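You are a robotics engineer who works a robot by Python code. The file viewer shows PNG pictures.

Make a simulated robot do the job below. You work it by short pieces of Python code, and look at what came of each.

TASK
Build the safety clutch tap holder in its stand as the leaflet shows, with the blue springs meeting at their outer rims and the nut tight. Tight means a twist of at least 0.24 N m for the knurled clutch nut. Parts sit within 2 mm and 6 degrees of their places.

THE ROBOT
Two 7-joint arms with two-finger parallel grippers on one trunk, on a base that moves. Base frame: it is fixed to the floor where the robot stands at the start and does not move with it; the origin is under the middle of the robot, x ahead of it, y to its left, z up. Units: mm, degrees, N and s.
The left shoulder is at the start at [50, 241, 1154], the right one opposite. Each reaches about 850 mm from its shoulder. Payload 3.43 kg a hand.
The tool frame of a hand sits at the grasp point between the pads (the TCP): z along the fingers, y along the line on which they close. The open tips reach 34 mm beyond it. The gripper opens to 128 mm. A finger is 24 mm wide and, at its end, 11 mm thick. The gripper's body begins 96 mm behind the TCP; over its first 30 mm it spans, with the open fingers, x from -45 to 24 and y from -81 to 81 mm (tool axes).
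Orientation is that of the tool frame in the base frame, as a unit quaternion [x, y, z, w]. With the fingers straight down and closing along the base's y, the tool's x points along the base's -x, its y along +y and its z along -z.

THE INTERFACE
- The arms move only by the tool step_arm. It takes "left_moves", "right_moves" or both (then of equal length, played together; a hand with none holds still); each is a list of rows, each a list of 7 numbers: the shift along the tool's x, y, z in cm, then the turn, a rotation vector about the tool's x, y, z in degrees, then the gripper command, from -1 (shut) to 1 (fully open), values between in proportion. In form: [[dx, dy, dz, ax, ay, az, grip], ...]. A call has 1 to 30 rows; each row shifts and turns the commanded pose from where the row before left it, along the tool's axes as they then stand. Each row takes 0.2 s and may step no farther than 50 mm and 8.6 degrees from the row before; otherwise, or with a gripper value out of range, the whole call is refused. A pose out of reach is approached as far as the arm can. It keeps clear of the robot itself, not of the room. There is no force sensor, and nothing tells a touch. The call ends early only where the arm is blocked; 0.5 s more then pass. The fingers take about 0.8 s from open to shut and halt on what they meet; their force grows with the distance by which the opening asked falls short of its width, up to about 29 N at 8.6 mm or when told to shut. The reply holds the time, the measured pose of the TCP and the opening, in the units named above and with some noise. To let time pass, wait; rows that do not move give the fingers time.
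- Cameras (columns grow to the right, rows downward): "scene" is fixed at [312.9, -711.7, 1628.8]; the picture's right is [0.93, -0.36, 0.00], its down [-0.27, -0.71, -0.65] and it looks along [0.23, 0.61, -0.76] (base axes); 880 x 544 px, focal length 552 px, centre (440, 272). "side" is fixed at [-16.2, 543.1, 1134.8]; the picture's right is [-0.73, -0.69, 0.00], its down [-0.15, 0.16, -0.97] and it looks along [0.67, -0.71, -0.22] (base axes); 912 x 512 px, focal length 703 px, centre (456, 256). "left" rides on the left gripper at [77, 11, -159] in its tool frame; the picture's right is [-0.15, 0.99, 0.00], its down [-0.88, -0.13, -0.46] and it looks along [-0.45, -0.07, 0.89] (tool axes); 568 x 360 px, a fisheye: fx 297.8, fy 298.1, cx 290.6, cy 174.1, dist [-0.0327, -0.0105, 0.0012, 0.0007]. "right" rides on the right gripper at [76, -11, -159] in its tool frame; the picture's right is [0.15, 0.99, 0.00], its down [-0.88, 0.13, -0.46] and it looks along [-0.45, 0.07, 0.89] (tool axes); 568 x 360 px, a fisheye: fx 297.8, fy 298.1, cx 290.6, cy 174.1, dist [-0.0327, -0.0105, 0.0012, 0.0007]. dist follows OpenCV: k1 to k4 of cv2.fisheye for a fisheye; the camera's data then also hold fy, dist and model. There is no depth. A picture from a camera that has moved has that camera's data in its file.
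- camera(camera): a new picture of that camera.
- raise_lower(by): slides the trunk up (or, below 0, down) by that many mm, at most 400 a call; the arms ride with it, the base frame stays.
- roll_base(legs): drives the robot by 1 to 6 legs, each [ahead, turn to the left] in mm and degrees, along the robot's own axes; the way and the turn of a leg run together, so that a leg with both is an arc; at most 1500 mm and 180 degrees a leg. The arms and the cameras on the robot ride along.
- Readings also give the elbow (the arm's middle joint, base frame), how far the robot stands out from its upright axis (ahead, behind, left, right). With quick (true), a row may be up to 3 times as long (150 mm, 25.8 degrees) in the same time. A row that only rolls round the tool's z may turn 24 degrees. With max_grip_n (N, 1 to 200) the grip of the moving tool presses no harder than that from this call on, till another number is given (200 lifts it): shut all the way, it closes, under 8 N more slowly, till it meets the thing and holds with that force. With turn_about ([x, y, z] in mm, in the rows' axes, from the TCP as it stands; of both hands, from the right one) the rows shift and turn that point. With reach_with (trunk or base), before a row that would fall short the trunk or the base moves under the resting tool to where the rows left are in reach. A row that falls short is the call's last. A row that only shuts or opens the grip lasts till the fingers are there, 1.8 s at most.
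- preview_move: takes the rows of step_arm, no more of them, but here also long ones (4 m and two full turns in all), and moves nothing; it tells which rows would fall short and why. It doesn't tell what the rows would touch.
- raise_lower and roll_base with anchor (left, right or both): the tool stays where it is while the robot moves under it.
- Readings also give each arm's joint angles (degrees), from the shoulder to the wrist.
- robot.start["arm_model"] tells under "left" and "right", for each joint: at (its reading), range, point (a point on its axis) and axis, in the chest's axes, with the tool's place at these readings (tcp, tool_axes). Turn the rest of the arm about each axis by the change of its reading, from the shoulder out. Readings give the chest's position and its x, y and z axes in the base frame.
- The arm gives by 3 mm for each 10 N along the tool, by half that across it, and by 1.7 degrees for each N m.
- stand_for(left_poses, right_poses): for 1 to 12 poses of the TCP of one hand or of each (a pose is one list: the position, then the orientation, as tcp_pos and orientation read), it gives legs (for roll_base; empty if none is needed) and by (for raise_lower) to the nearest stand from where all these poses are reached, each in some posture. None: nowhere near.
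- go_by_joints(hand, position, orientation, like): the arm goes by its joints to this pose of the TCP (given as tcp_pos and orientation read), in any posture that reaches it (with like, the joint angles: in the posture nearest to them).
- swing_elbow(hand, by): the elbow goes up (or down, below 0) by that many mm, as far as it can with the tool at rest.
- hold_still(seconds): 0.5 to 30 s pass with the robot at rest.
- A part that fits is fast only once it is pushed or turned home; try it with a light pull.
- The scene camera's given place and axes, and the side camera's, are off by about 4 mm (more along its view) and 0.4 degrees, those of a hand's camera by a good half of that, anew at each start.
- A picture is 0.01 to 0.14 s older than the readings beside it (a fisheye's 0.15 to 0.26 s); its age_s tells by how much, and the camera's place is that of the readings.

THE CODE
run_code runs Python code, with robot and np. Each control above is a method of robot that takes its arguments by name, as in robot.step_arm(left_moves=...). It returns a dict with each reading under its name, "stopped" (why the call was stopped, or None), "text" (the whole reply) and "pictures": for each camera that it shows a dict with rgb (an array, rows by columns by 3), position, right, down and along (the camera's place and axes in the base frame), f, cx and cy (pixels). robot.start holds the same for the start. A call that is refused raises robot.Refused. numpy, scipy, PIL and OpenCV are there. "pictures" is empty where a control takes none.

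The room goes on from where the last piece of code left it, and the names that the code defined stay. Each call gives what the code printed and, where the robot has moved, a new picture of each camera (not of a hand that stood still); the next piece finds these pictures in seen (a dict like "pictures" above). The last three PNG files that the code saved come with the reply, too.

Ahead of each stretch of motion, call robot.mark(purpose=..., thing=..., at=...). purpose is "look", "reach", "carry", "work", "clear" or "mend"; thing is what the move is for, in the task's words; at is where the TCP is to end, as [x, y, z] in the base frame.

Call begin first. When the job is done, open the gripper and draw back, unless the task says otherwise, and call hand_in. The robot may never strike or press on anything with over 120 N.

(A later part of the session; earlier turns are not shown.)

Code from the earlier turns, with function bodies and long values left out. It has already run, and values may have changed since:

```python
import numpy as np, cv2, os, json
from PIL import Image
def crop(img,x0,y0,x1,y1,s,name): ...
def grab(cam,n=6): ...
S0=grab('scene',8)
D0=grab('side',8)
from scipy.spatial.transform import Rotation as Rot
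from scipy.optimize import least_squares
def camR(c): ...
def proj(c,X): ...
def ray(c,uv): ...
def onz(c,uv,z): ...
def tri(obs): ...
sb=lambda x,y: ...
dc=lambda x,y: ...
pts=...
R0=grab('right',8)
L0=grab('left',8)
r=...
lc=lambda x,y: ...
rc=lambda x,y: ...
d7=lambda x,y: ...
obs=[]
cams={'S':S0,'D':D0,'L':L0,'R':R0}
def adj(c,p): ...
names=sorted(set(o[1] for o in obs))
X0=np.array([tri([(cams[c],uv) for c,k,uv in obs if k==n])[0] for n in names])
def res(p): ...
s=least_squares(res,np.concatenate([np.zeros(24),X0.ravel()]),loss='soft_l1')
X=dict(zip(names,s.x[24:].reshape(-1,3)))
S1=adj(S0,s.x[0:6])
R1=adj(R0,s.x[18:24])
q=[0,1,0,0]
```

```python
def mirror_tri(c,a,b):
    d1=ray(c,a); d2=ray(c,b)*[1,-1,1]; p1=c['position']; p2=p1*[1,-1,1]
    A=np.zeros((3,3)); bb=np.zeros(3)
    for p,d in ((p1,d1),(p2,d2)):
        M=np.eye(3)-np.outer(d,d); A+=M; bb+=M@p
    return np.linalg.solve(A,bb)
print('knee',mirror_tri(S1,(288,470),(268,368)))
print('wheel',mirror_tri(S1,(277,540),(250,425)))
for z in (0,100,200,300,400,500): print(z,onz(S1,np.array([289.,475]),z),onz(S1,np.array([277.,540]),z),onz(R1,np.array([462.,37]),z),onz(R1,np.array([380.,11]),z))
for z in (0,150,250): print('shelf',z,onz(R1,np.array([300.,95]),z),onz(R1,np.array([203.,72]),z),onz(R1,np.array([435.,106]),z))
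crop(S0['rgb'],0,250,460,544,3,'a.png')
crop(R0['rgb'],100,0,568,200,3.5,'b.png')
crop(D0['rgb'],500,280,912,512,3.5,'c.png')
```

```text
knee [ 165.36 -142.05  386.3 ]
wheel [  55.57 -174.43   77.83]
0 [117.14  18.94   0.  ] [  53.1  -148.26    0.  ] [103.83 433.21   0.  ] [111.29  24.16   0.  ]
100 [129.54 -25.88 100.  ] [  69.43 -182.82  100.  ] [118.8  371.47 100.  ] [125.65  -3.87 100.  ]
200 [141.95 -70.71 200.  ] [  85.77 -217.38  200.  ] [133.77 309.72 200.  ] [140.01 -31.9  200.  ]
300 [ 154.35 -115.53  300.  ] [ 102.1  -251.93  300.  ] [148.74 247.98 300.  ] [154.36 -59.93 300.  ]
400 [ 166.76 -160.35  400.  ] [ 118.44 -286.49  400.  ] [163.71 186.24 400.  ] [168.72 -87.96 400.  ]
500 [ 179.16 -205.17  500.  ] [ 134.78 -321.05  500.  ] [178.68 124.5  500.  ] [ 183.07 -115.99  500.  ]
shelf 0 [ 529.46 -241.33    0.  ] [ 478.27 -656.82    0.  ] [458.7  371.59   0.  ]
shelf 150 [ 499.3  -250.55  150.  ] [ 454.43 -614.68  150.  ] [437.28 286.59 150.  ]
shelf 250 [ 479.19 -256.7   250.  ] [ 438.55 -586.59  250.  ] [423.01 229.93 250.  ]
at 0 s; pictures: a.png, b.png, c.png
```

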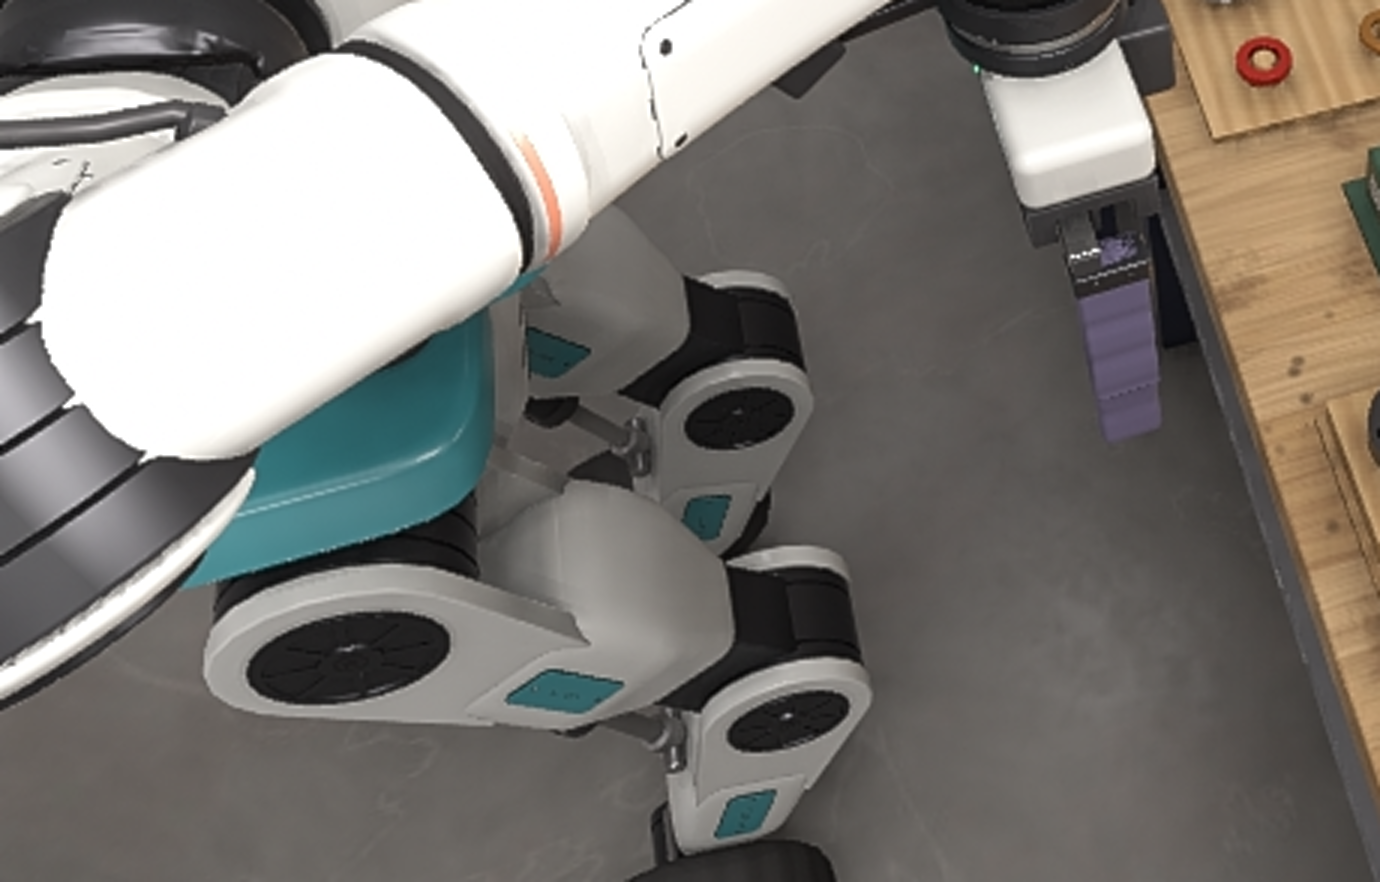

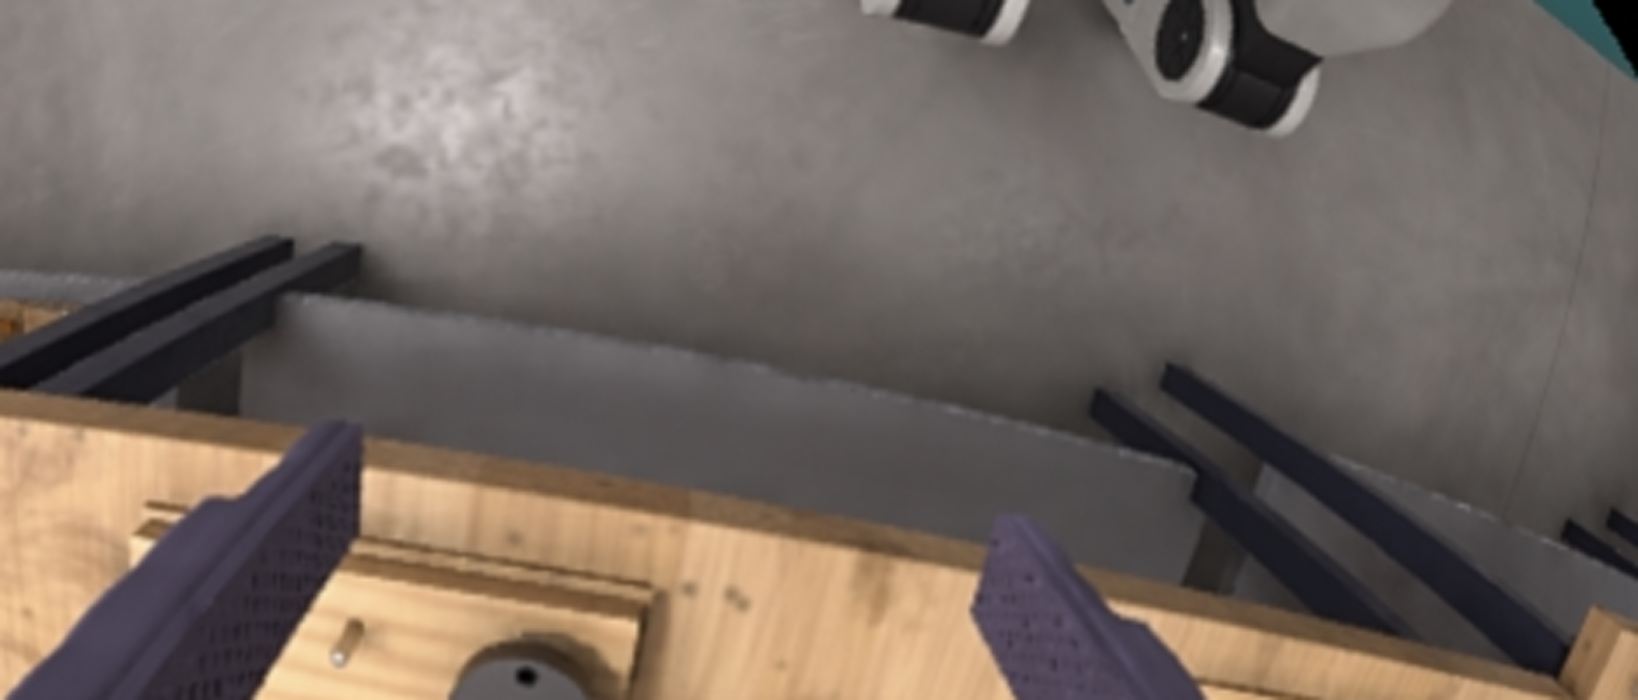

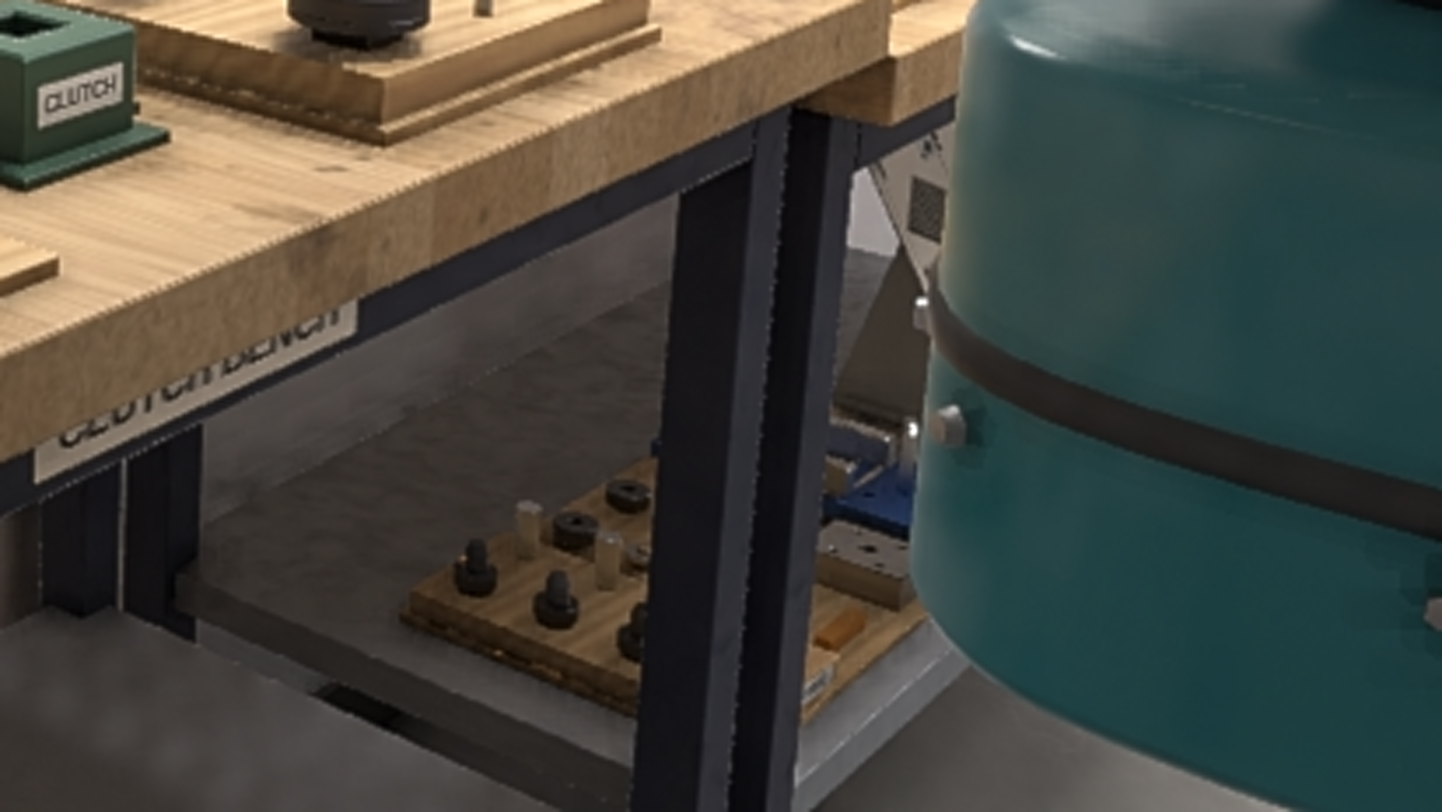

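```python
LOG=[]
def show(r):
    for k in ('stopped','time','right_tcp_pos','right_orientation','right_opening','right_joint angles','left_tcp_pos','left_orientation','left_opening','left_joint angles','robot x, y, heading','chest position'):
        if k in r: print(k,r[k],end=' | ')
    print()
robot.mark(purpose='reach',thing='clutch body',at=[457,-389,1055])
r=robot.roll_base(legs=[[165,-12]]); LAST=r; LOG.append(r); print(r['text'])
V=[]
for cam in ('right','left'):
    c=grab(cam,8); c['cam']=cam; c['tcp']=np.array(r[cam+'_tcp_pos']); c['quat']=np.array(r[cam+'_orientation']); V.append(c)
    Rt=Rot.from_quat(c['quat']).as_matrix(); print(cam,(c['position']-c['tcp'])@Rt,(Rt.T@camR(c)).T.round(4).tolist())
for cam,c in (('right',R0),('left',L0)):
    c['cam']=cam;c['tcp']=np.array(robot.start[cam+'_tcp_pos']); c['quat']=np.array(robot.start[cam+'_orientation'])
    Rt=Rot.from_quat(c['quat']).as_matrix(); print(cam,(c['position']-c['tcp'])@Rt,(Rt.T@camR(c)).T.round(4).tolist())
```

```text
time: 1.8
left_tcp_pos: [606.9, -42.3, 1093.0]
left_orientation: [0.104, 0.995, 0.0, 0.0]
left_opening: 127.7
left_joint angles: [122.8, 21.3, -101.1, 90.5, 120.3, -91.5, 66.7]
left_elbow: [529.5, 250.8, 1311.2]
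right_tcp_pos: [460.5, -389.1, 1054.2]
right_orientation: [0.103, 0.995, 0.0, 0.0]
right_opening: 128.0
right_joint angles: [-16.3, 128.9, 26.8, 118.1, -54.2, 77.9, -141.0]
right_elbow: [188.2, -508.9, 1340.9]
trunk travel left (down, up): [-325.0, 76.0]
robot x, y, heading: [164.3, -17.2, -12.0]
stands out: [481.0, 280.0, 399.0, 552.0]
chest position: [166.2, -17.0, 1153.6]
chest axes: [[0.9785, -0.2064, -0.0005], [0.2064, 0.9785, 0.0002], [0.0004, -0.0003, 1.0]]
right [  76.43  -13.64 -160.5 ] [[0.1445, 0.9895, -0.0002], [-0.8808, 0.1285, -0.4558], [-0.451, 0.066, 0.8901]]
left [  77.8    12.69 -158.6 ] [[-0.1445, 0.9895, 0.0007], [-0.881, -0.1284, -0.4554], [-0.4505, -0.0664, 0.8903]]
right [  76.9  -12.6 -160. ] [[0.1459, 0.9893, 0.0005], [-0.8809, 0.1302, -0.455], [-0.4502, 0.066, 0.8905]]
left [  79.07   14.46 -157.4 ] [[-0.1479, 0.989, -0.0], [-0.8796, -0.1315, -0.4571], [-0.4521, -0.0676, 0.8894]]
at 2 s; pictures: scene, right, left, side
```

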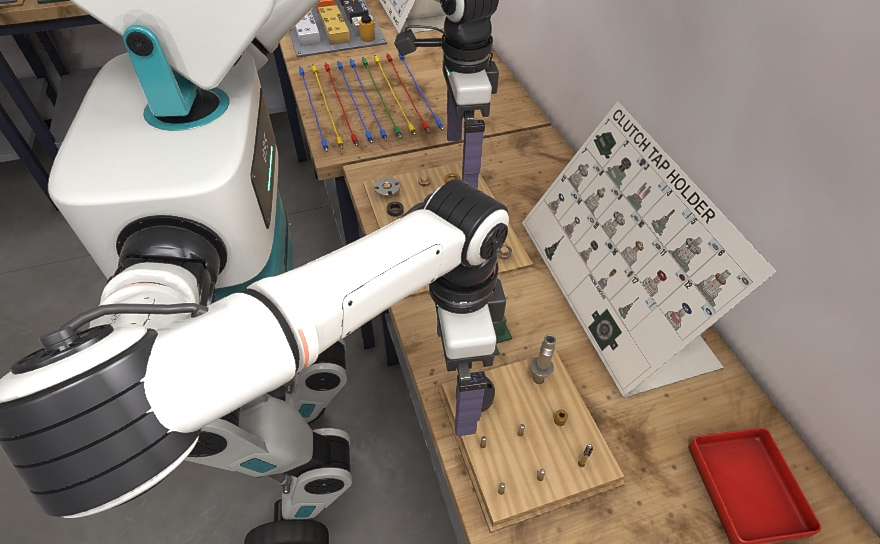

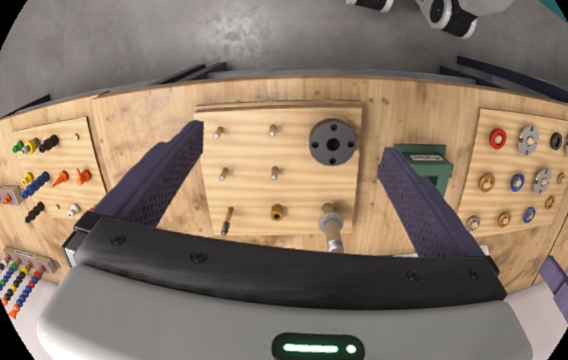

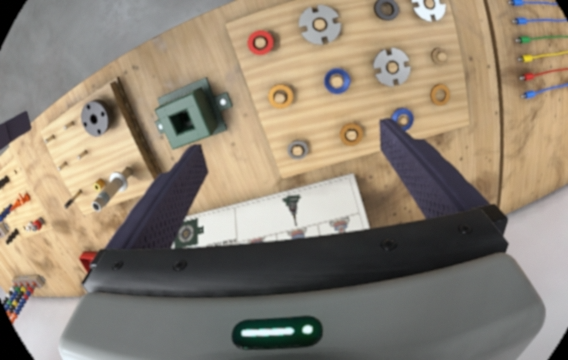

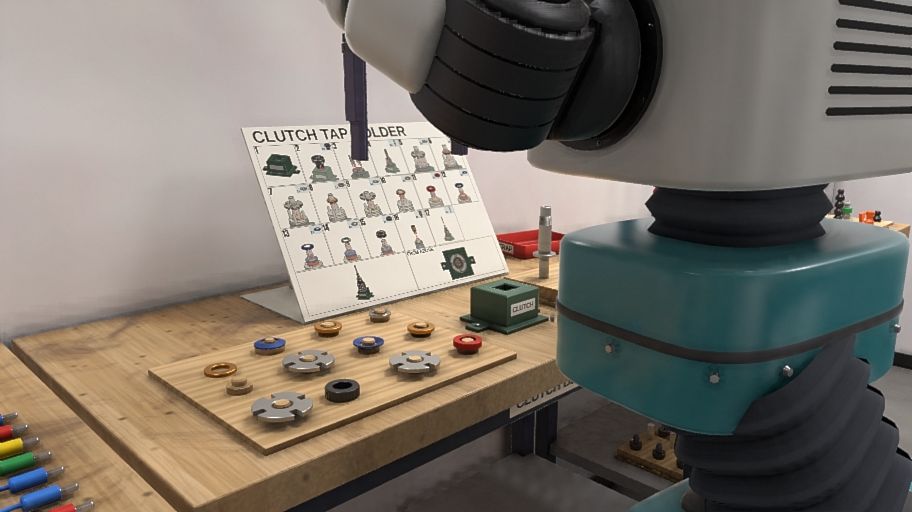

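```python
R2,L2=V
def cropi(img,x0,y0,x1,y1,s):
    return cv2.resize(img[y0:y1,x0:x1],None,fx=s,fy=s,interpolation=cv2.INTER_CUBIC)
crop(R2['rgb'],190,95,460,260,6,'a.png')
crop(L2['rgb'],145,0,465,170,5,'b.png')
D2=grab('side',8)
Image.fromarray(np.vstack([cropi(D2['rgb'],240,300,450,360,8),cropi(D2['rgb'],190,355,400,430,8)])).save('c.png')
```

```text
at 2 s; pictures: a.png, b.png, c.png
```

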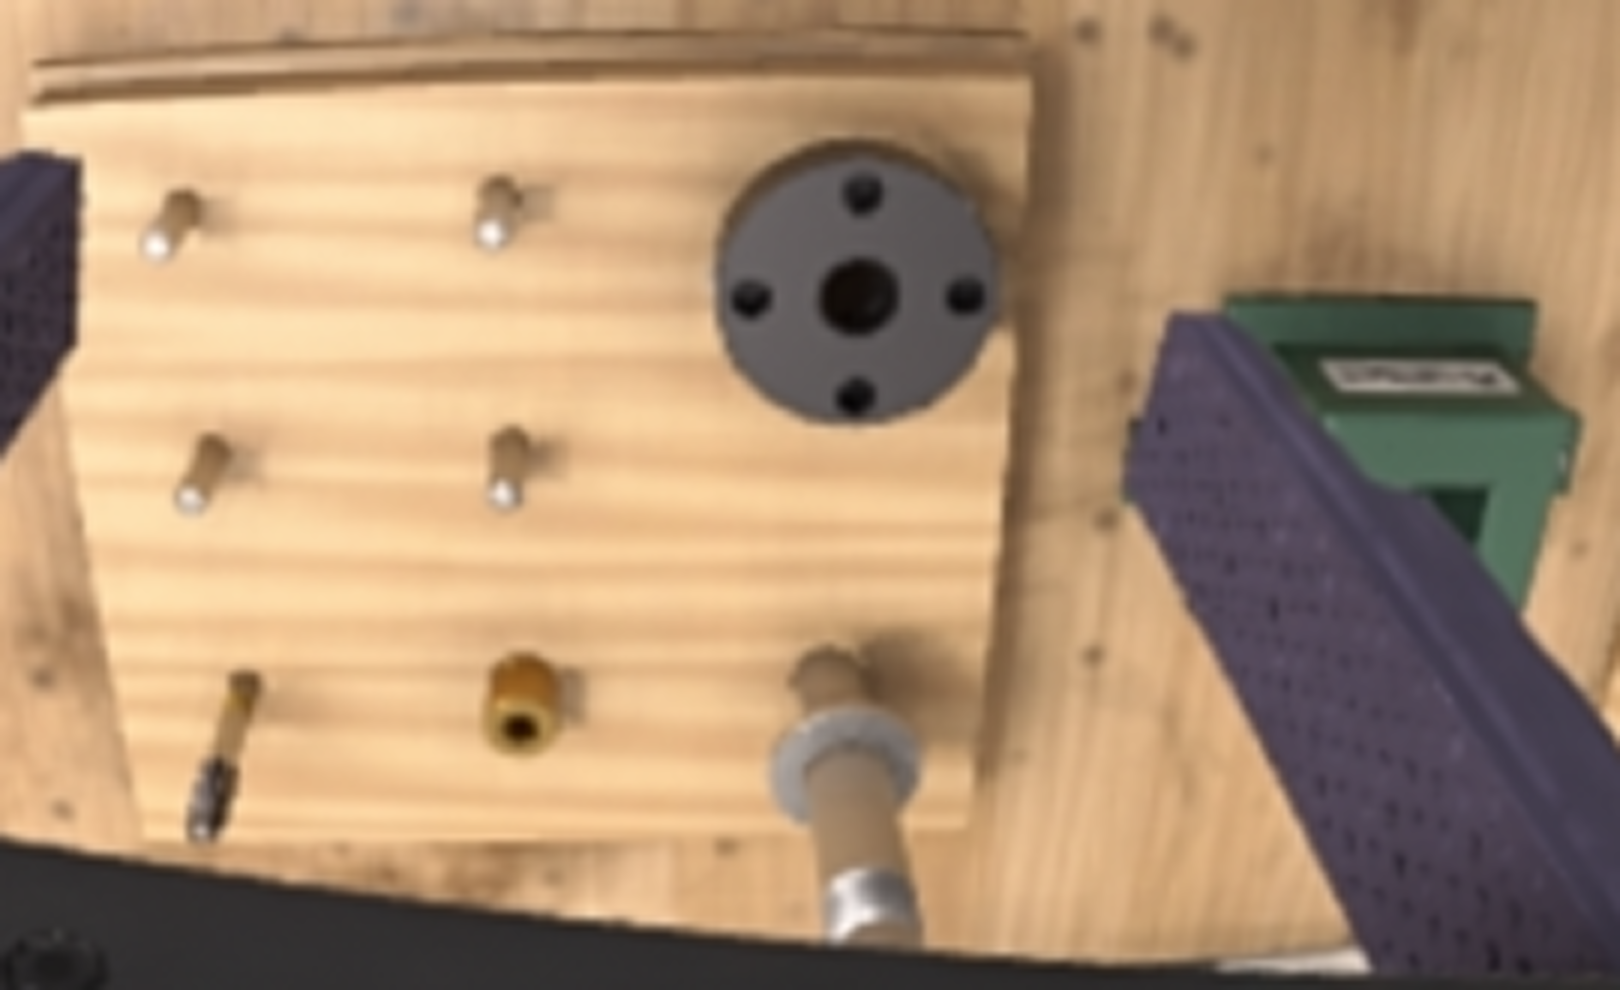

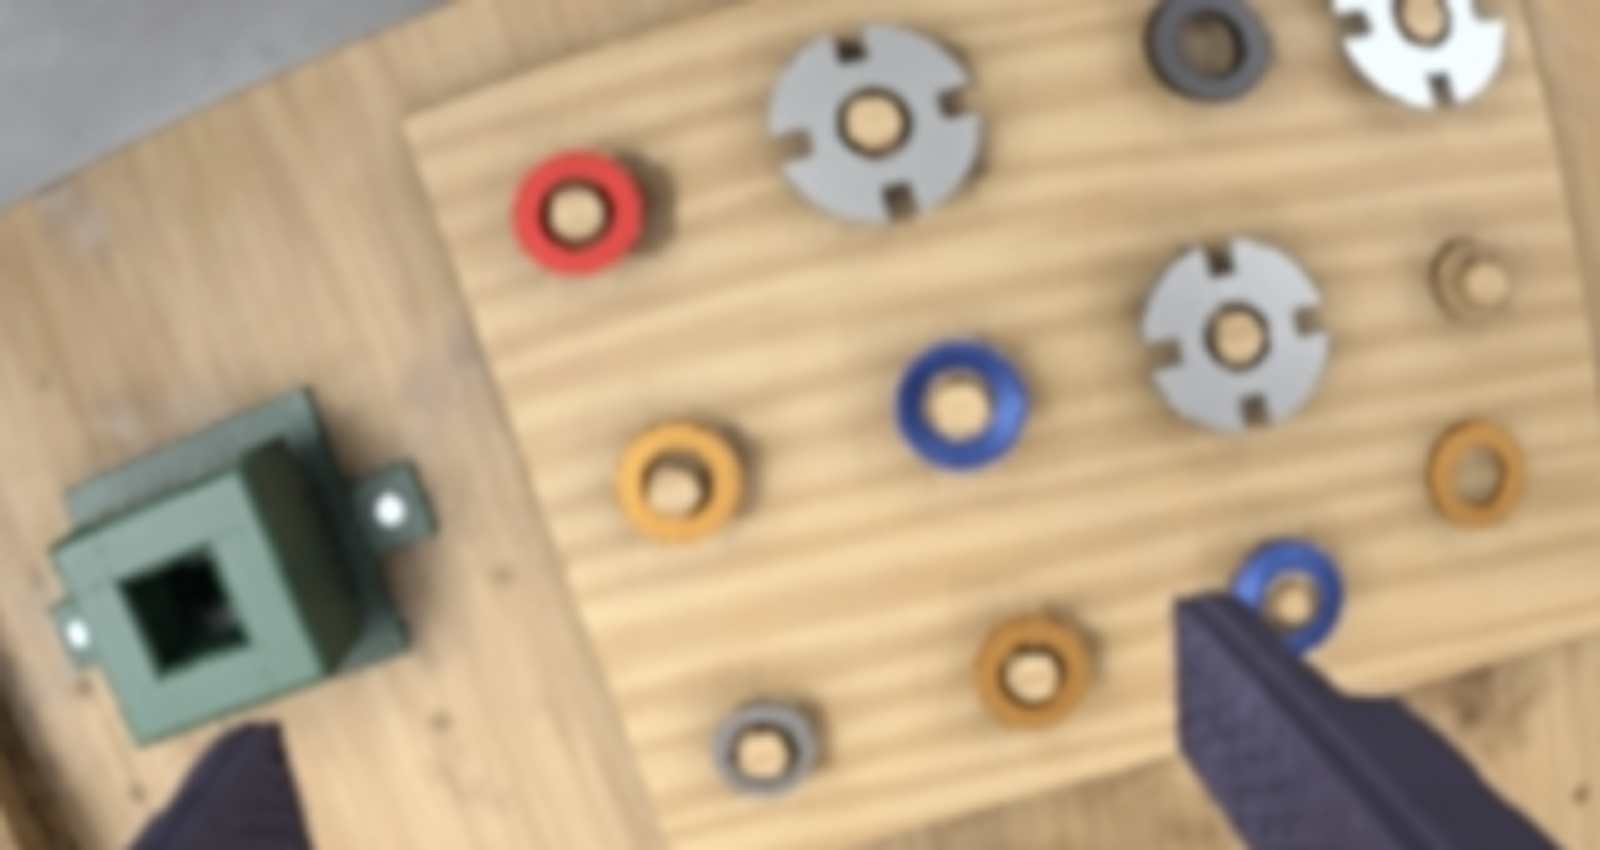

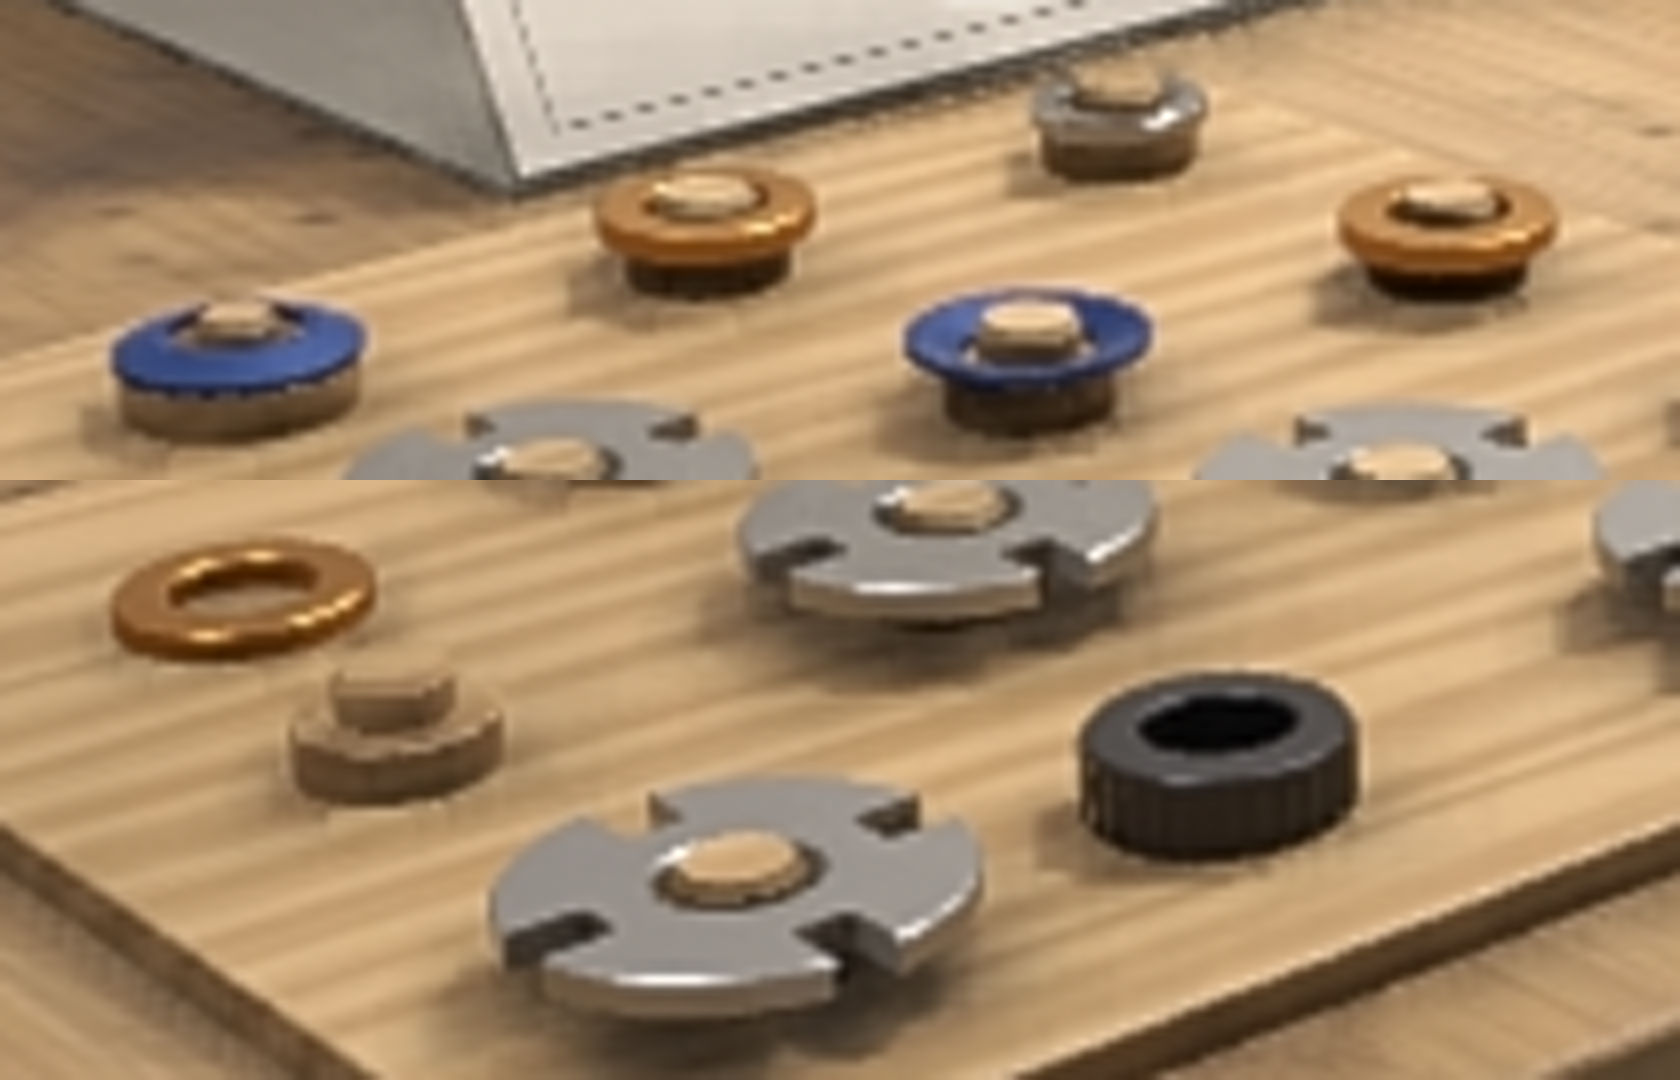

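```python
from scipy.ndimage import map_coordinates, gaussian_filter1d, gaussian_filter
def samp(c,P):
    uv=proj(c,P); im=c['rgb'].astype(np.float32)
    return np.stack([map_coordinates(im[...,i],[uv[...,1],uv[...,0]],order=3,mode='nearest') for i in range(3)],-1)
def ortho(c,ctr,half=40,n=500,gain=1.0,gamma=1.0,grid=10,circles=(),pts=()):
    # picture: right=+y, down=+x (as the hand cameras see it)
    a=(np.arange(n)+.5)/n*2*half-half
    P=np.stack([ctr[0]+a[:,None]+0*a[None,:],ctr[1]+a[None,:]+0*a[:,None],np.full((n,n),float(ctr[2]))],-1)
    uv=proj(c,P).astype(np.float32)
    im=cv2.remap(c['rgb'],uv[...,0],uv[...,1],cv2.INTER_CUBIC).astype(np.float32)
    im=np.clip(255*(np.clip(im*gain,0,255)/255)**gamma,0,255).astype(np.uint8).copy()
    s=n/2/half
    tp=lambda x,y:(int(round(((y-ctr[1]+half)*s-.5)*16)),int(round(((x-ctr[0]+half)*s-.5)*16)))
    if grid:
        for x in np.arange(np.ceil((ctr[0]-half)/grid)*grid,ctr[0]+half,grid):
            j=tp(x,0)[1]//16; cv2.line(im,(0,j),(8,j),(0,255,255),1); cv2.putText(im,'%d'%x,(9,j+4),0,.38,(0,255,255),1)
        for y in np.arange(np.ceil((ctr[1]-half)/grid)*grid,ctr[1]+half,grid):
            j=tp(0,y)[0]//16; cv2.line(im,(j,0),(j,8),(0,255,255),1); cv2.putText(im,'%d'%y,(j-14,20),0,.38,(0,255,255),1)
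    for x,y,r in circles:
        for t in np.arange(0,360,10): cv2.circle(im,tp(x+r*np.cos(np.radians(t)),y+r*np.sin(np.radians(t))),12,(0,255,0),-1,cv2.LINE_AA,4)
        cv2.circle(im,tp(x,y),20,(0,255,0),-1,cv2.LINE_AA,4)
    for x,y in pts: cv2.circle(im,tp(x,y),14,(255,0,255),-1,cv2.LINE_AA,4)
    return im
def edges(c,P,N,w=2.0,sign=0,ch=None):
    # P: points, N: unit normals (3D); returns offset along N of strongest edge, and strength
    t=np.arange(-w-.5,w+.501,.05); I=samp(c,P[:,None,:]+N[:,None,:]*t[None,:,None])
    if ch is not None: I=(I@np.array(ch,float))[...,None]
    G=gaussian_filter1d(I,4,axis=1,order=1)/.05
    g=np.linalg.norm(G,axis=-1) if sign==0 else sign*G.mean(-1)
    g=g[:,10:-10]; t=t[10:-10]; j=g.argmax(1); ok=(j>0)&(j<len(t)-1)
    return t[j],g[np.arange(len(j)),j]*ok
def fitc(c,ctr,r,w=2.0,angs=None,sign=0,ch=None,fixr=False,it=3):
    a=np.radians(np.arange(0,360,6) if angs is None else np.array(angs)); N=np.stack([np.cos(a),np.sin(a),0*a],-1); ctr=np.array(ctr,float)
    for k in range(it):
        t,g=edges(c,ctr+r*N,N,w if k==0 else min(w,1.2),sign,ch); ok=g>0.25*np.median(g[g>0]); E=(ctr+(r+t)[:,None]*N)[ok]
        f=lambda p:np.hypot(E[:,0]-p[0],E[:,1]-p[1])-(r if fixr else p[2])
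        s=least_squares(f,[ctr[0],ctr[1],r],loss='cauchy',f_scale=.25); ctr[:2]=s.x[:2]
        if not fixr: r=s.x[2]
    return ctr,r,np.median(np.abs(s.fun))*1.48,E
def tile(ims,cols,name):
    while len(ims)%cols: ims=ims+[np.zeros_like(ims[0])]
    Image.fromarray(np.vstack([np.hstack(ims[i:i+cols]) for i in range(0,len(ims),cols)])).save(name)
tile([ortho(c,X['standhole'],50,gamma=.7) for c in (S1,L2,R2)]+[ortho(c,X['body'],40,gamma=.7) for c in (S1,R1,R2)],3,'a.png')
```

```text
at 2 s; pictures: a.png
```

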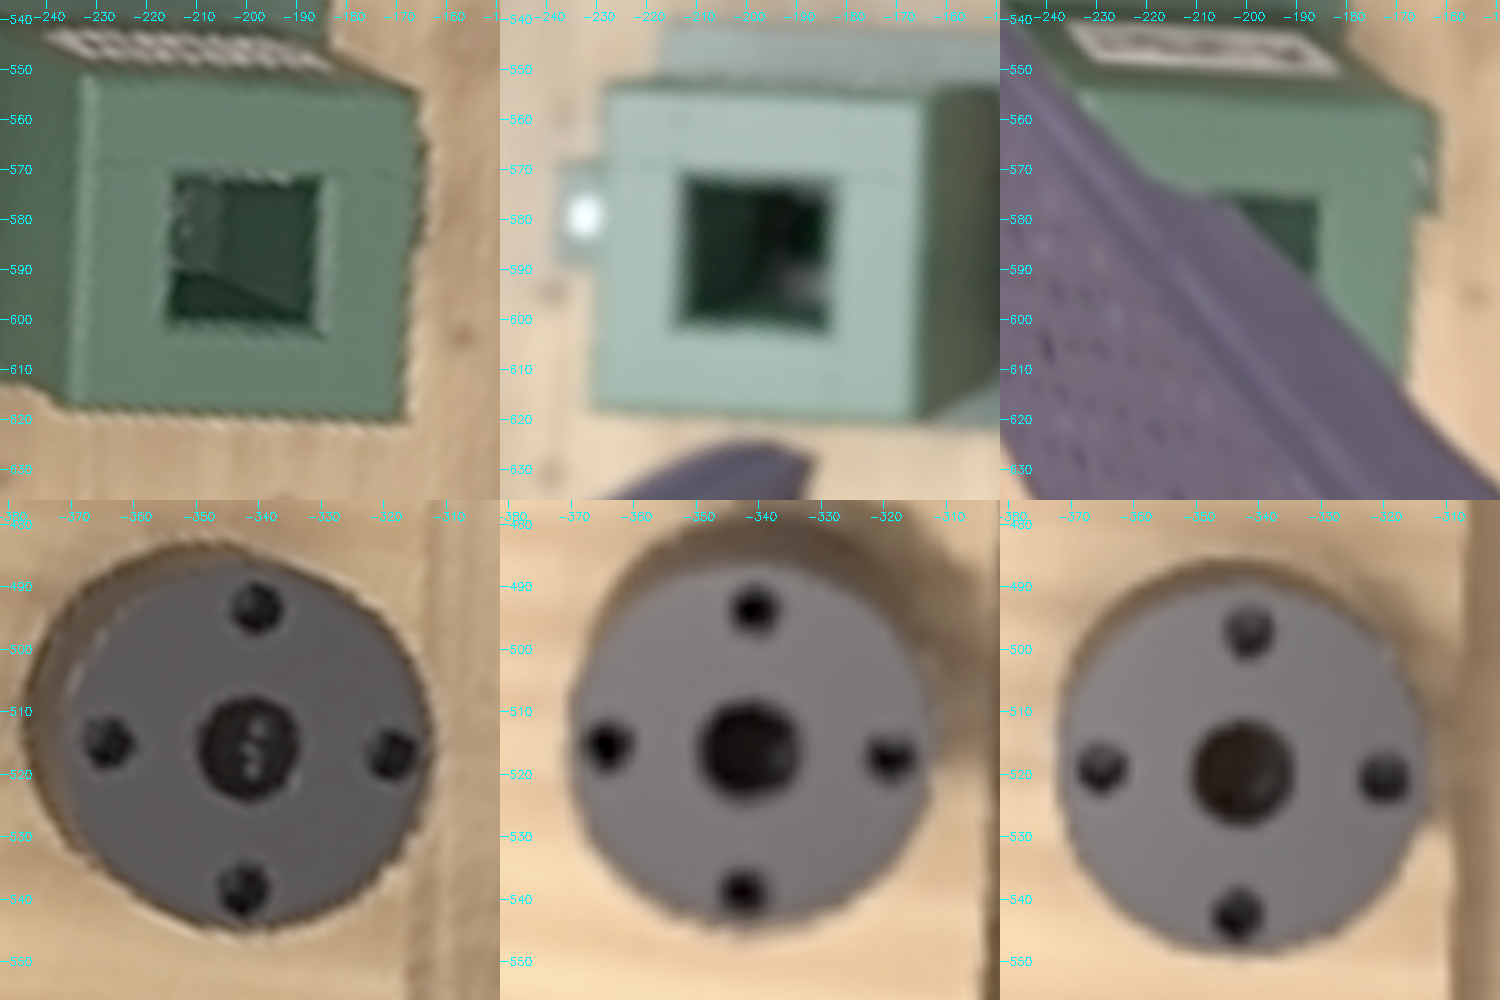

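```python
DOWN=np.diag([-1.,1,-1])
def RY(psi): return Rot.from_euler('z',psi,degrees=True).as_matrix()@DOWN
def yaw_of(R): 
    e=Rot.from_matrix(R@DOWN.T).as_euler('ZYX',degrees=True); return e
CMD={h:dict(p=np.array(LAST[h+'_tcp_pos'],float),psi=-11.9,o=128.) for h in ('right','left')}
def plan(h,wps,v=200.,acc=450.,blend=25.,o=None,ofrac=(0,1),vend=None,w=35.,nmin=1):
    """wps: list of [x,y,z] or [x,y,z,psi]; returns list of (p,psi,opening) per row"""
    c=CMD[h]; P=[np.r_[c['p'],c['psi']]]
    for q in wps: P.append(np.r_[q[:3],q[3] if len(q)>3 else P[-1][3]].astype(float))
    k=v/w; sc=np.array([1,1,1,k]); P=[p*sc for p in P]
    path=[P[0]]
    for i in range(1,len(P)-1):
        a,b,d=P[i-1],P[i],P[i+1]; la=np.linalg.norm(b-a); lb=np.linalg.norm(d-b)
        bl=blend[i-1] if np.ndim(blend) else blend
        p0=b+(a-b)/max(la,1e-9)*min(bl,la*(1 if i==1 else .5)); p2=b+(d-b)/max(lb,1e-9)*min(bl,lb*(1 if i==len(P)-2 else .5))
        for t in np.linspace(0,1,15): path.append((1-t)**2*p0+2*t*(1-t)*b+t*t*p2)
    path.append(P[-1]); path=np.array(path)
    s=np.r_[0,np.cumsum(np.linalg.norm(np.diff(path,axis=0),axis=1))]; L=s[-1]
    if L<1e-6: Q=[P[-1]]*nmin
    else:
        ss=np.linspace(0,L,600); m=(ss[1:]+ss[:-1])/2
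        vv=np.minimum(v,np.minimum(np.sqrt(2*acc*m),np.sqrt(2*acc*.7*(L-m))))
        if vend: vv=np.minimum(vv,np.sqrt(vend[0]**2+2*acc*.7*np.maximum(0,L-m-vend[1])))
        T=np.r_[0,np.cumsum(np.diff(ss)/vv)]; n=max(nmin,int(np.ceil(T[-1]/.2)))
        sq=np.interp(np.arange(1,n+1)/n*T[-1],T,ss)
        Q=[np.array([np.interp(x,s,path[:,j]) for j in range(4)]) for x in sq]
    n=len(Q); o1=c['o'] if o is None else o; out=[]
    for i,q in enumerate(Q):
        f=np.clip(((i+1)/n-ofrac[0])/max(ofrac[1]-ofrac[0],1e-6),0,1)
        out.append((q[:3].copy(),q[3]/k,o1 if f>0 else c['o']))
    return out
def torows(h,tr):
    c=CMD[h]; p,psi=c['p'],c['psi']; rows=[]
    for q,ps,o in tr:
        d=RY(psi).T@(q-p)/10; rows.append([float(d[0]),float(d[1]),float(d[2]),0.,0.,float(-(ps-psi)),float(np.clip(o/64-1,-1,1))]); p,psi=q,ps
    return rows
HIST={'right':[],'left':[]}
def run(quiet=False,**kw):
    global LAST
    trs={h:kw.pop(h) for h in ('right','left') if h in kw}; n=max(len(t) for t in trs.values())
    for h in trs: trs[h]=trs[h]+[trs[h][-1]]*(n-len(trs[h]))
    for i in range(0,n,30):
        r=robot.step_arm(**{h+'_moves':torows(h,trs[h][i:i+30]) for h in trs},**kw); LAST=r; LOG.append(r)
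        for h in trs:
            q,ps,o=trs[h][i:i+30][-1]; CMD[h].update(p=q.copy(),psi=ps,o=o)
        if r['stopped']: print('STOPPED',r['stopped'],r['text']); break
    for h in trs:
        e=yaw_of(Rot.from_quat(r[h+'_orientation']).as_matrix()); HIST[h].append((CMD[h]['p'].copy(),CMD[h]['psi'],np.array(r[h+'_tcp_pos']),e))
        if not quiet: print(h,'t',r['time'],'cmd',CMD[h]['p'],'%.1f'%CMD[h]['psi'],'err',np.array(r[h+'_tcp_pos'])-CMD[h]['p'],'ypr',e,'open',r[h+'_opening'],'J',r[h+'_joint angles'],'chest',r['chest position'])
    return r
def prev(h,wps):
    tr=[(np.array(w[:3],float),w[3],CMD[h]['o']) for w in wps]
    print(robot.preview_move(**{h+'_moves':torows(h,tr)})['text'])
prev('right',[[518,-341,945,-2.5],[518,-341,891,-2.5],[518,-341,960,-2.5],[587,-199,960,-2.5],[587,-199,900,-2.5],[497,-486,960,-2.5],[497,-486,885,-2.5],[627,-346,1050,-2.5],[587,-199,1080,-2.5],[620,-491,920,-2.5]])
prev('left',[[531,29,960,-2.5],[531,29,868,-2.5],[587,-199,1040,-2.5],[587,-199,920,-2.5],[685,183,900,-2.5],[685,183,860,-2.5],[537,199,868,-2.5],[697,-64,868,-2.5],[587,-199,1040,-47]])
```

```text
right hand would fall short: row 4, 5, 6, 9, 10 (row 4: joint 1, 2 at its end (1 is at the shoulder); short by 45.0 mm and 0.0 degrees; another posture of the arm reaches the last pose; with reach_with the robot looks for a place from which the rows are in reach)
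every row is in reach
at 2 s; pictures: scene, side
```

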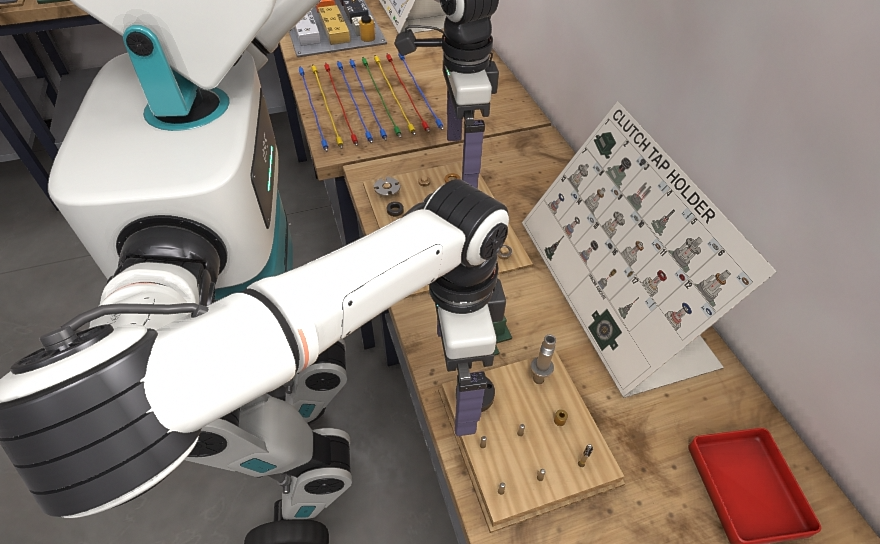

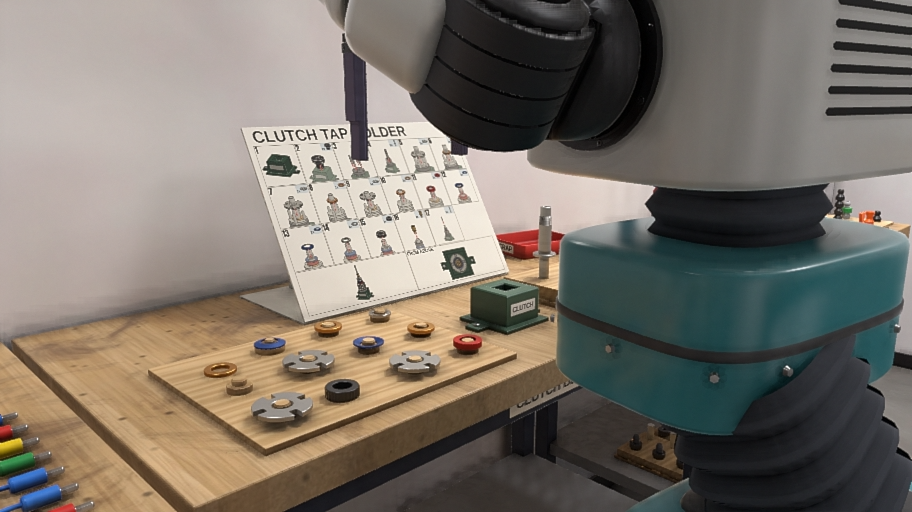

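```python
AM=robot.start['arm_model']
def fk(h,q,full=False):
    m=AM[h]; R=np.eye(3); t=np.zeros(3); pts=[]
    for i in range(7):
        a=np.array(m['axis'][i]); a=a/np.linalg.norm(a); p=np.array(m['point'][i]); pts.append(R@p+t)
        Ri=Rot.from_rotvec(a*np.radians(q[i]-m['at'][i])).as_matrix(); t=t+R@(p-Ri@p); R=R@Ri
    P=R@np.array(m['tcp'])+t; O=R@np.array(m['tool_axes']).T
    return (P,O,np.array(pts)) if full else (P,O)
CP=np.array([166.,-17.,1153.6]); CR=Rot.from_euler('z',-11.93,degrees=True).as_matrix()
def ik(h,p,psi,q0,ez=None):
    rg=np.array(AM[h]['range']); pc=CR.T@(np.array(p)-CP); Rc=CR.T@RY(psi)
    def f(q):
        P,O,pts=fk(h,q,True); r=np.r_[P-pc,Rot.from_matrix(O@Rc.T).as_rotvec()*200,(q-q0)*.002]
        if ez is not None: r=np.r_[r,.05*(pts[3][2]+CP[2]-ez)]
        return r
    s=least_squares(f,np.clip(q0,rg[:,0]+.1,rg[:,1]-.1),bounds=(rg[:,0],rg[:,1])); P,O,pts=fk(h,s.x,True)
    return s.x,np.linalg.norm(s.fun[:6]),CR@pts[3]+CP
P_,O_=fk('right',LAST['right_joint angles']); print(CR@P_+CP)
poses=[[518,-341,945],[518,-341,891],[587,-199,900],[587,-199,1080],[497,-486,885],[627,-346,1050],[620,-491,920]]
for q0,ez in ((np.array(LAST['right_joint angles']),None),(np.array([60,50,-50,100,-54,78,-141.]),1200),(np.array([122.8,21.3,-101,90,-54,78,-141.]),1300),(np.array([20,60,-20,100,-54,78,-141.]),1100)):
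    print('---',ez); q=q0
    for p in poses:
        q,e,el=ik('right',p,-2.5,q,ez); print(p,q.round(0),round(e,1),el.round(0))
```

```text
[ 459.65 -388.45 1055.28]
--- None
[518, -341, 945] [ -41.  141.   32.  115.  -61.   58. -141.] 0.0 [ 298. -481. 1331.]
[518, -341, 891] [ -48.  143.   29.  115.  -67.   51. -138.] 0.0 [ 324. -478. 1312.]
[587, -199, 900] [ -66.  147.   59.  109.  -76.   59. -121.] 39.8 [ 378. -466. 1254.]
[587, -199, 1080] [ -66.  147.   88.   99.  -69.   92. -123.] 27.0 [ 376. -463. 1263.]
[497, -486, 885] [ -66.  109.   55.  106.  -86.   76. -157.] 0.0 [ 216. -567. 1191.]
[627, -346, 1050] [ -60.  144.   68.   82.  -66.   90. -148.] 0.0 [ 356. -476. 1276.]
[620, -491, 920] [ -66.  134.   49.   75.  -67.   73. -169.] 0.0 [ 331. -513. 1234.]
--- 1200
[518, -341, 945] [ 106.   56. -104.  115.  -82.   86. -132.] 0.0 [ 295. -542. 1200.]
[518, -341, 891] [ 106.   54. -115.  115.  -86.   76. -131.] 0.0 [ 303. -538. 1200.]
[587, -199, 900] [ 100.   26. -106.   99.  -82.   77. -119.] 0.0 [ 417. -439. 1200.]
[587, -199, 1080] [  98.   23.  -71.   91.  -82.  112. -119.] 0.0 [ 426. -425. 1200.]
[497, -486, 885] [ 118.   69. -130.  106.  -84.   74. -158.] 0.0 [ 218. -566. 1200.]
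[627, -346, 1050] [ 100.   38.  -81.   82.  -84.  106. -144.] 0.0 [ 376. -487. 1200.]
[620, -491, 920] [ 105.   49. -114.   75.  -78.   81. -167.] 0.0 [ 325. -526. 1200.]
--- 1300
[518, -341, 945] [ 133.   45. -139.  115.  -68.   65. -137.] 0.0 [ 295. -504. 1300.]
[518, -341, 891] [ 130.   40. -147.  115.  -70.   54. -136.] 0.0 [ 321. -490. 1298.]
[587, -199, 900] [ 121.   14. -134.   99.  -59.   55. -127.] 0.0 [ 413. -381. 1300.]
[587, -199, 1080] [ 121.   24. -102.   91.  -62.   91. -126.] 0.0 [ 387. -423. 1300.]
[497, -486, 885] [ 130.   64. -147.  105.  -78.   67. -159.] 0.2 [ 228. -557. 1234.]
[627, -346, 1050] [ 125.   34. -122.   82.  -60.   85. -151.] 0.0 [ 351. -464. 1300.]
[620, -491, 920] [ 119.   41. -142.   75.  -59.   68. -172.] 0.4 [ 337. -500. 1258.]
--- 1100
[518, -341, 945] [  72.   53.  -62.  115.  -95.  106. -131.] 0.0 [ 304. -536. 1100.]
[518, -341, 891] [  72.   55.  -73.  115.  -98.   96. -132.] 0.0 [ 295. -540. 1100.]
[587, -199, 900] [  78.   27.  -79.   99.  -99.   97. -119.] 0.0 [ 414. -442. 1100.]
[587, -199, 1080] [  95.   22.  -67.   91.  -85.  115. -118.] 0.4 [ 430. -421. 1187.]
[497, -486, 885] [  58.   71.  -57.  106.  -99.   95. -158.] 0.0 [ 208. -566. 1100.]
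[627, -346, 1050] [  90.   35.  -64.   82.  -94.  115. -144.] 0.2 [ 388. -479. 1160.]
[620, -491, 920] [  73.   49.  -62.   75. -105.  102. -167.] 0.0 [ 326. -523. 1100.]
at 2 s; pictures: none, as the robot has not moved
```

```python
q0=np.array(LAST['right_joint angles'])
for ez in (1200,1230):
    q1,e,el=ik('right',[517,-341,965],-2.5,np.array([106,56,-104,115,-82,86,-132.]),ez); print(q1)
    for t in np.linspace(0,1,11):
        P_,O_,pp=fk('right',q0+(q1-q0)*t,True); print(round(t,1),CR@P_+CP,CR@(P_+34*O_[:,2])+CP,yaw_of(CR@O_),CR@pp[3]+CP)
```

```text
[ 105.18   56.1   -99.29  114.55  -80.97   89.57 -131.7 ]
0.0 [ 459.65 -388.45 1055.28] [ 459.71 -388.42 1021.28] [-11.88  -0.08   0.06] [ 188.56 -509.06 1342.15]
0.1 [ 444.1  -434.92 1057.24] [ 446.12 -433.57 1023.32] [-21.17  -2.36   3.35] [ 141.8  -525.57 1318.46]
0.2 [ 429.76 -462.58 1046.17] [ 433.38 -459.03 1012.55] [-28.01  -2.6    8.18] [ 108.68 -539.84 1283.41]
0.3 [ 423.29 -471.41 1026.07] [ 428.05 -465.13  993.  ] [-31.83  -1.26  13.34] [  92.22 -551.96 1242.32]
0.4 [ 427.17 -463.35 1003.01] [ 432.41 -454.29  970.66] [-32.41   0.77  17.93] [  93.4  -561.8  1201.23]
0.5 [ 439.81 -442.09  982.5 ] [ 444.73 -430.71  950.84] [-30.05   2.59  21.23] [ 111.03 -568.96 1166.12]
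0.6 [ 457.19 -412.78  967.76] [ 461.04 -400.13  936.44] [-25.43   3.58  22.62] [ 141.89 -572.87 1142.1 ]
0.7 [ 475.1  -381.66  959.36] [ 477.4  -369.27  927.78] [-19.47   3.55  21.47] [ 181.24 -572.83 1132.78]
0.8 [ 490.94 -355.41  956.25] [ 491.75 -345.18  923.84] [-13.12   2.71  17.36] [ 223.43 -568.11 1139.86]
0.9 [ 504.48 -340.28  957.7 ] [ 504.4  -334.24  924.24] [-7.22  1.44 10.14] [ 262.67 -558.06 1163.02]
1.0 [ 517. -341.  965.] [ 517. -341.  931.] [-2.5 -0.   0. ] [ 293.66 -542.24 1200.  ]
[ 115.21   54.52 -111.55  114.54  -77.17   83.59 -132.86]
0.0 [ 459.65 -388.45 1055.28] [ 459.71 -388.42 1021.28] [-11.88  -0.08   0.06] [ 188.56 -509.06 1342.15]
0.1 [ 443.96 -435.64 1057.01] [ 446.26 -433.93 1023.13] [-21.79  -2.52   4.13] [ 138.88 -525.64 1317.9 ]
0.2 [ 430.34 -461.97 1044.77] [ 434.53 -457.61 1011.31] [-28.94  -2.68   9.9 ] [ 104.41 -540.01 1281.09]
0.3 [ 425.98 -467.47 1023.45] [ 431.57 -459.94  990.77] [-32.65  -1.11  15.98] [  88.6  -552.29 1238.11]
0.4 [ 432.85 -454.6  1000.09] [ 439.01 -443.9   968.41] [-32.74   1.1   21.27] [  92.26 -562.29 1196.13]
0.5 [ 448.08 -427.98  980.52] [ 453.82 -414.73  949.74] [-29.66   2.92  24.98] [ 113.45 -569.52 1162.09]
0.6 [ 466.42 -394.12  967.38] [ 470.82 -379.55  936.97] [-24.32   3.75  26.35] [ 147.87 -573.24 1141.64]
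0.7 [ 483.19 -360.86  960.1 ] [ 485.75 -346.75  929.28] [-17.88   3.52  24.71] [ 189.47 -572.61 1138.33]
0.8 [ 496.43 -336.43  956.93] [ 497.29 -324.91  924.95] [-11.46   2.59  19.69] [ 231.44 -566.77 1153.28]
0.9 [ 507.05 -328.17  957.53] [ 506.96 -321.46  924.2 ] [-6.05  1.37 11.3 ] [ 267.1  -555.02 1185.04]
1.0 [ 517. -341.  965.] [ 517. -341.  931.] [-2.5  0.  -0. ] [ 290.8  -536.89 1229.99]
at 2 s; pictures: none, as the robot has not moved
```

```python
def snap(cam,n=8):
    c=grab(cam,n); c['cam']=cam; c['t']=LAST['time']
    if cam in ('left','right'):
        c['tcp']=np.array(LAST[cam+'_tcp_pos']); c['quat']=np.array(LAST[cam+'_orientation']); c['cp']=CMD[cam]['p'].copy(); c['cpsi']=CMD[cam]['psi']; c['open']=LAST[cam+'_opening']
        V.append(c); c['id']=len(V)-1
    return c
tgt=np.array([517.,-341,985])
q1,e,el=ik('right',tgt,-2.5,np.array([106,56,-104,115,-82,86,-132.]),1215)
robot.mark(purpose='reach',thing='clutch body',at=[517,-341,891])
r=robot.go_by_joints(hand='right',position=tgt.tolist(),orientation=Rot.from_matrix(RY(-2.5)).as_quat().tolist(),like=q1.tolist()); LAST=r; LOG.append(r); print(r['text'])
CMD['right'].update(p=tgt.copy(),psi=-2.5)
R3=snap('right')
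```

```text
time: 6.3
left_tcp_pos: [607.0, -42.3, 1093.4]
left_orientation: [0.104, 0.995, 0.0, 0.001]
left_opening: 127.7
left_joint angles: [122.9, 21.2, -101.0, 90.3, 120.4, -91.7, 66.7]
left_elbow: [532.0, 248.1, 1309.0]
right_tcp_pos: [517.1, -341.9, 985.1]
right_orientation: [0.02, 1.0, 0.0, 0.002]
right_opening: 128.0
right_joint angles: [107.3, 56.1, -97.7, 114.0, -78.6, 92.1, -132.1]
right_elbow: [292.7, -541.8, 1207.1]
trunk travel left (down, up): [-325.0, 76.0]
robot x, y, heading: [164.8, -17.3, -12.0]
stands out: [481.0, 280.0, 399.0, 551.0]
chest position: [167.5, -17.9, 1151.8]
chest axes: [[0.9784, -0.2067, 0.0], [0.2067, 0.9784, 0.0001], [-0.0001, -0.0001, 1.0]]
at 6 s; pictures: scene, right, side
```

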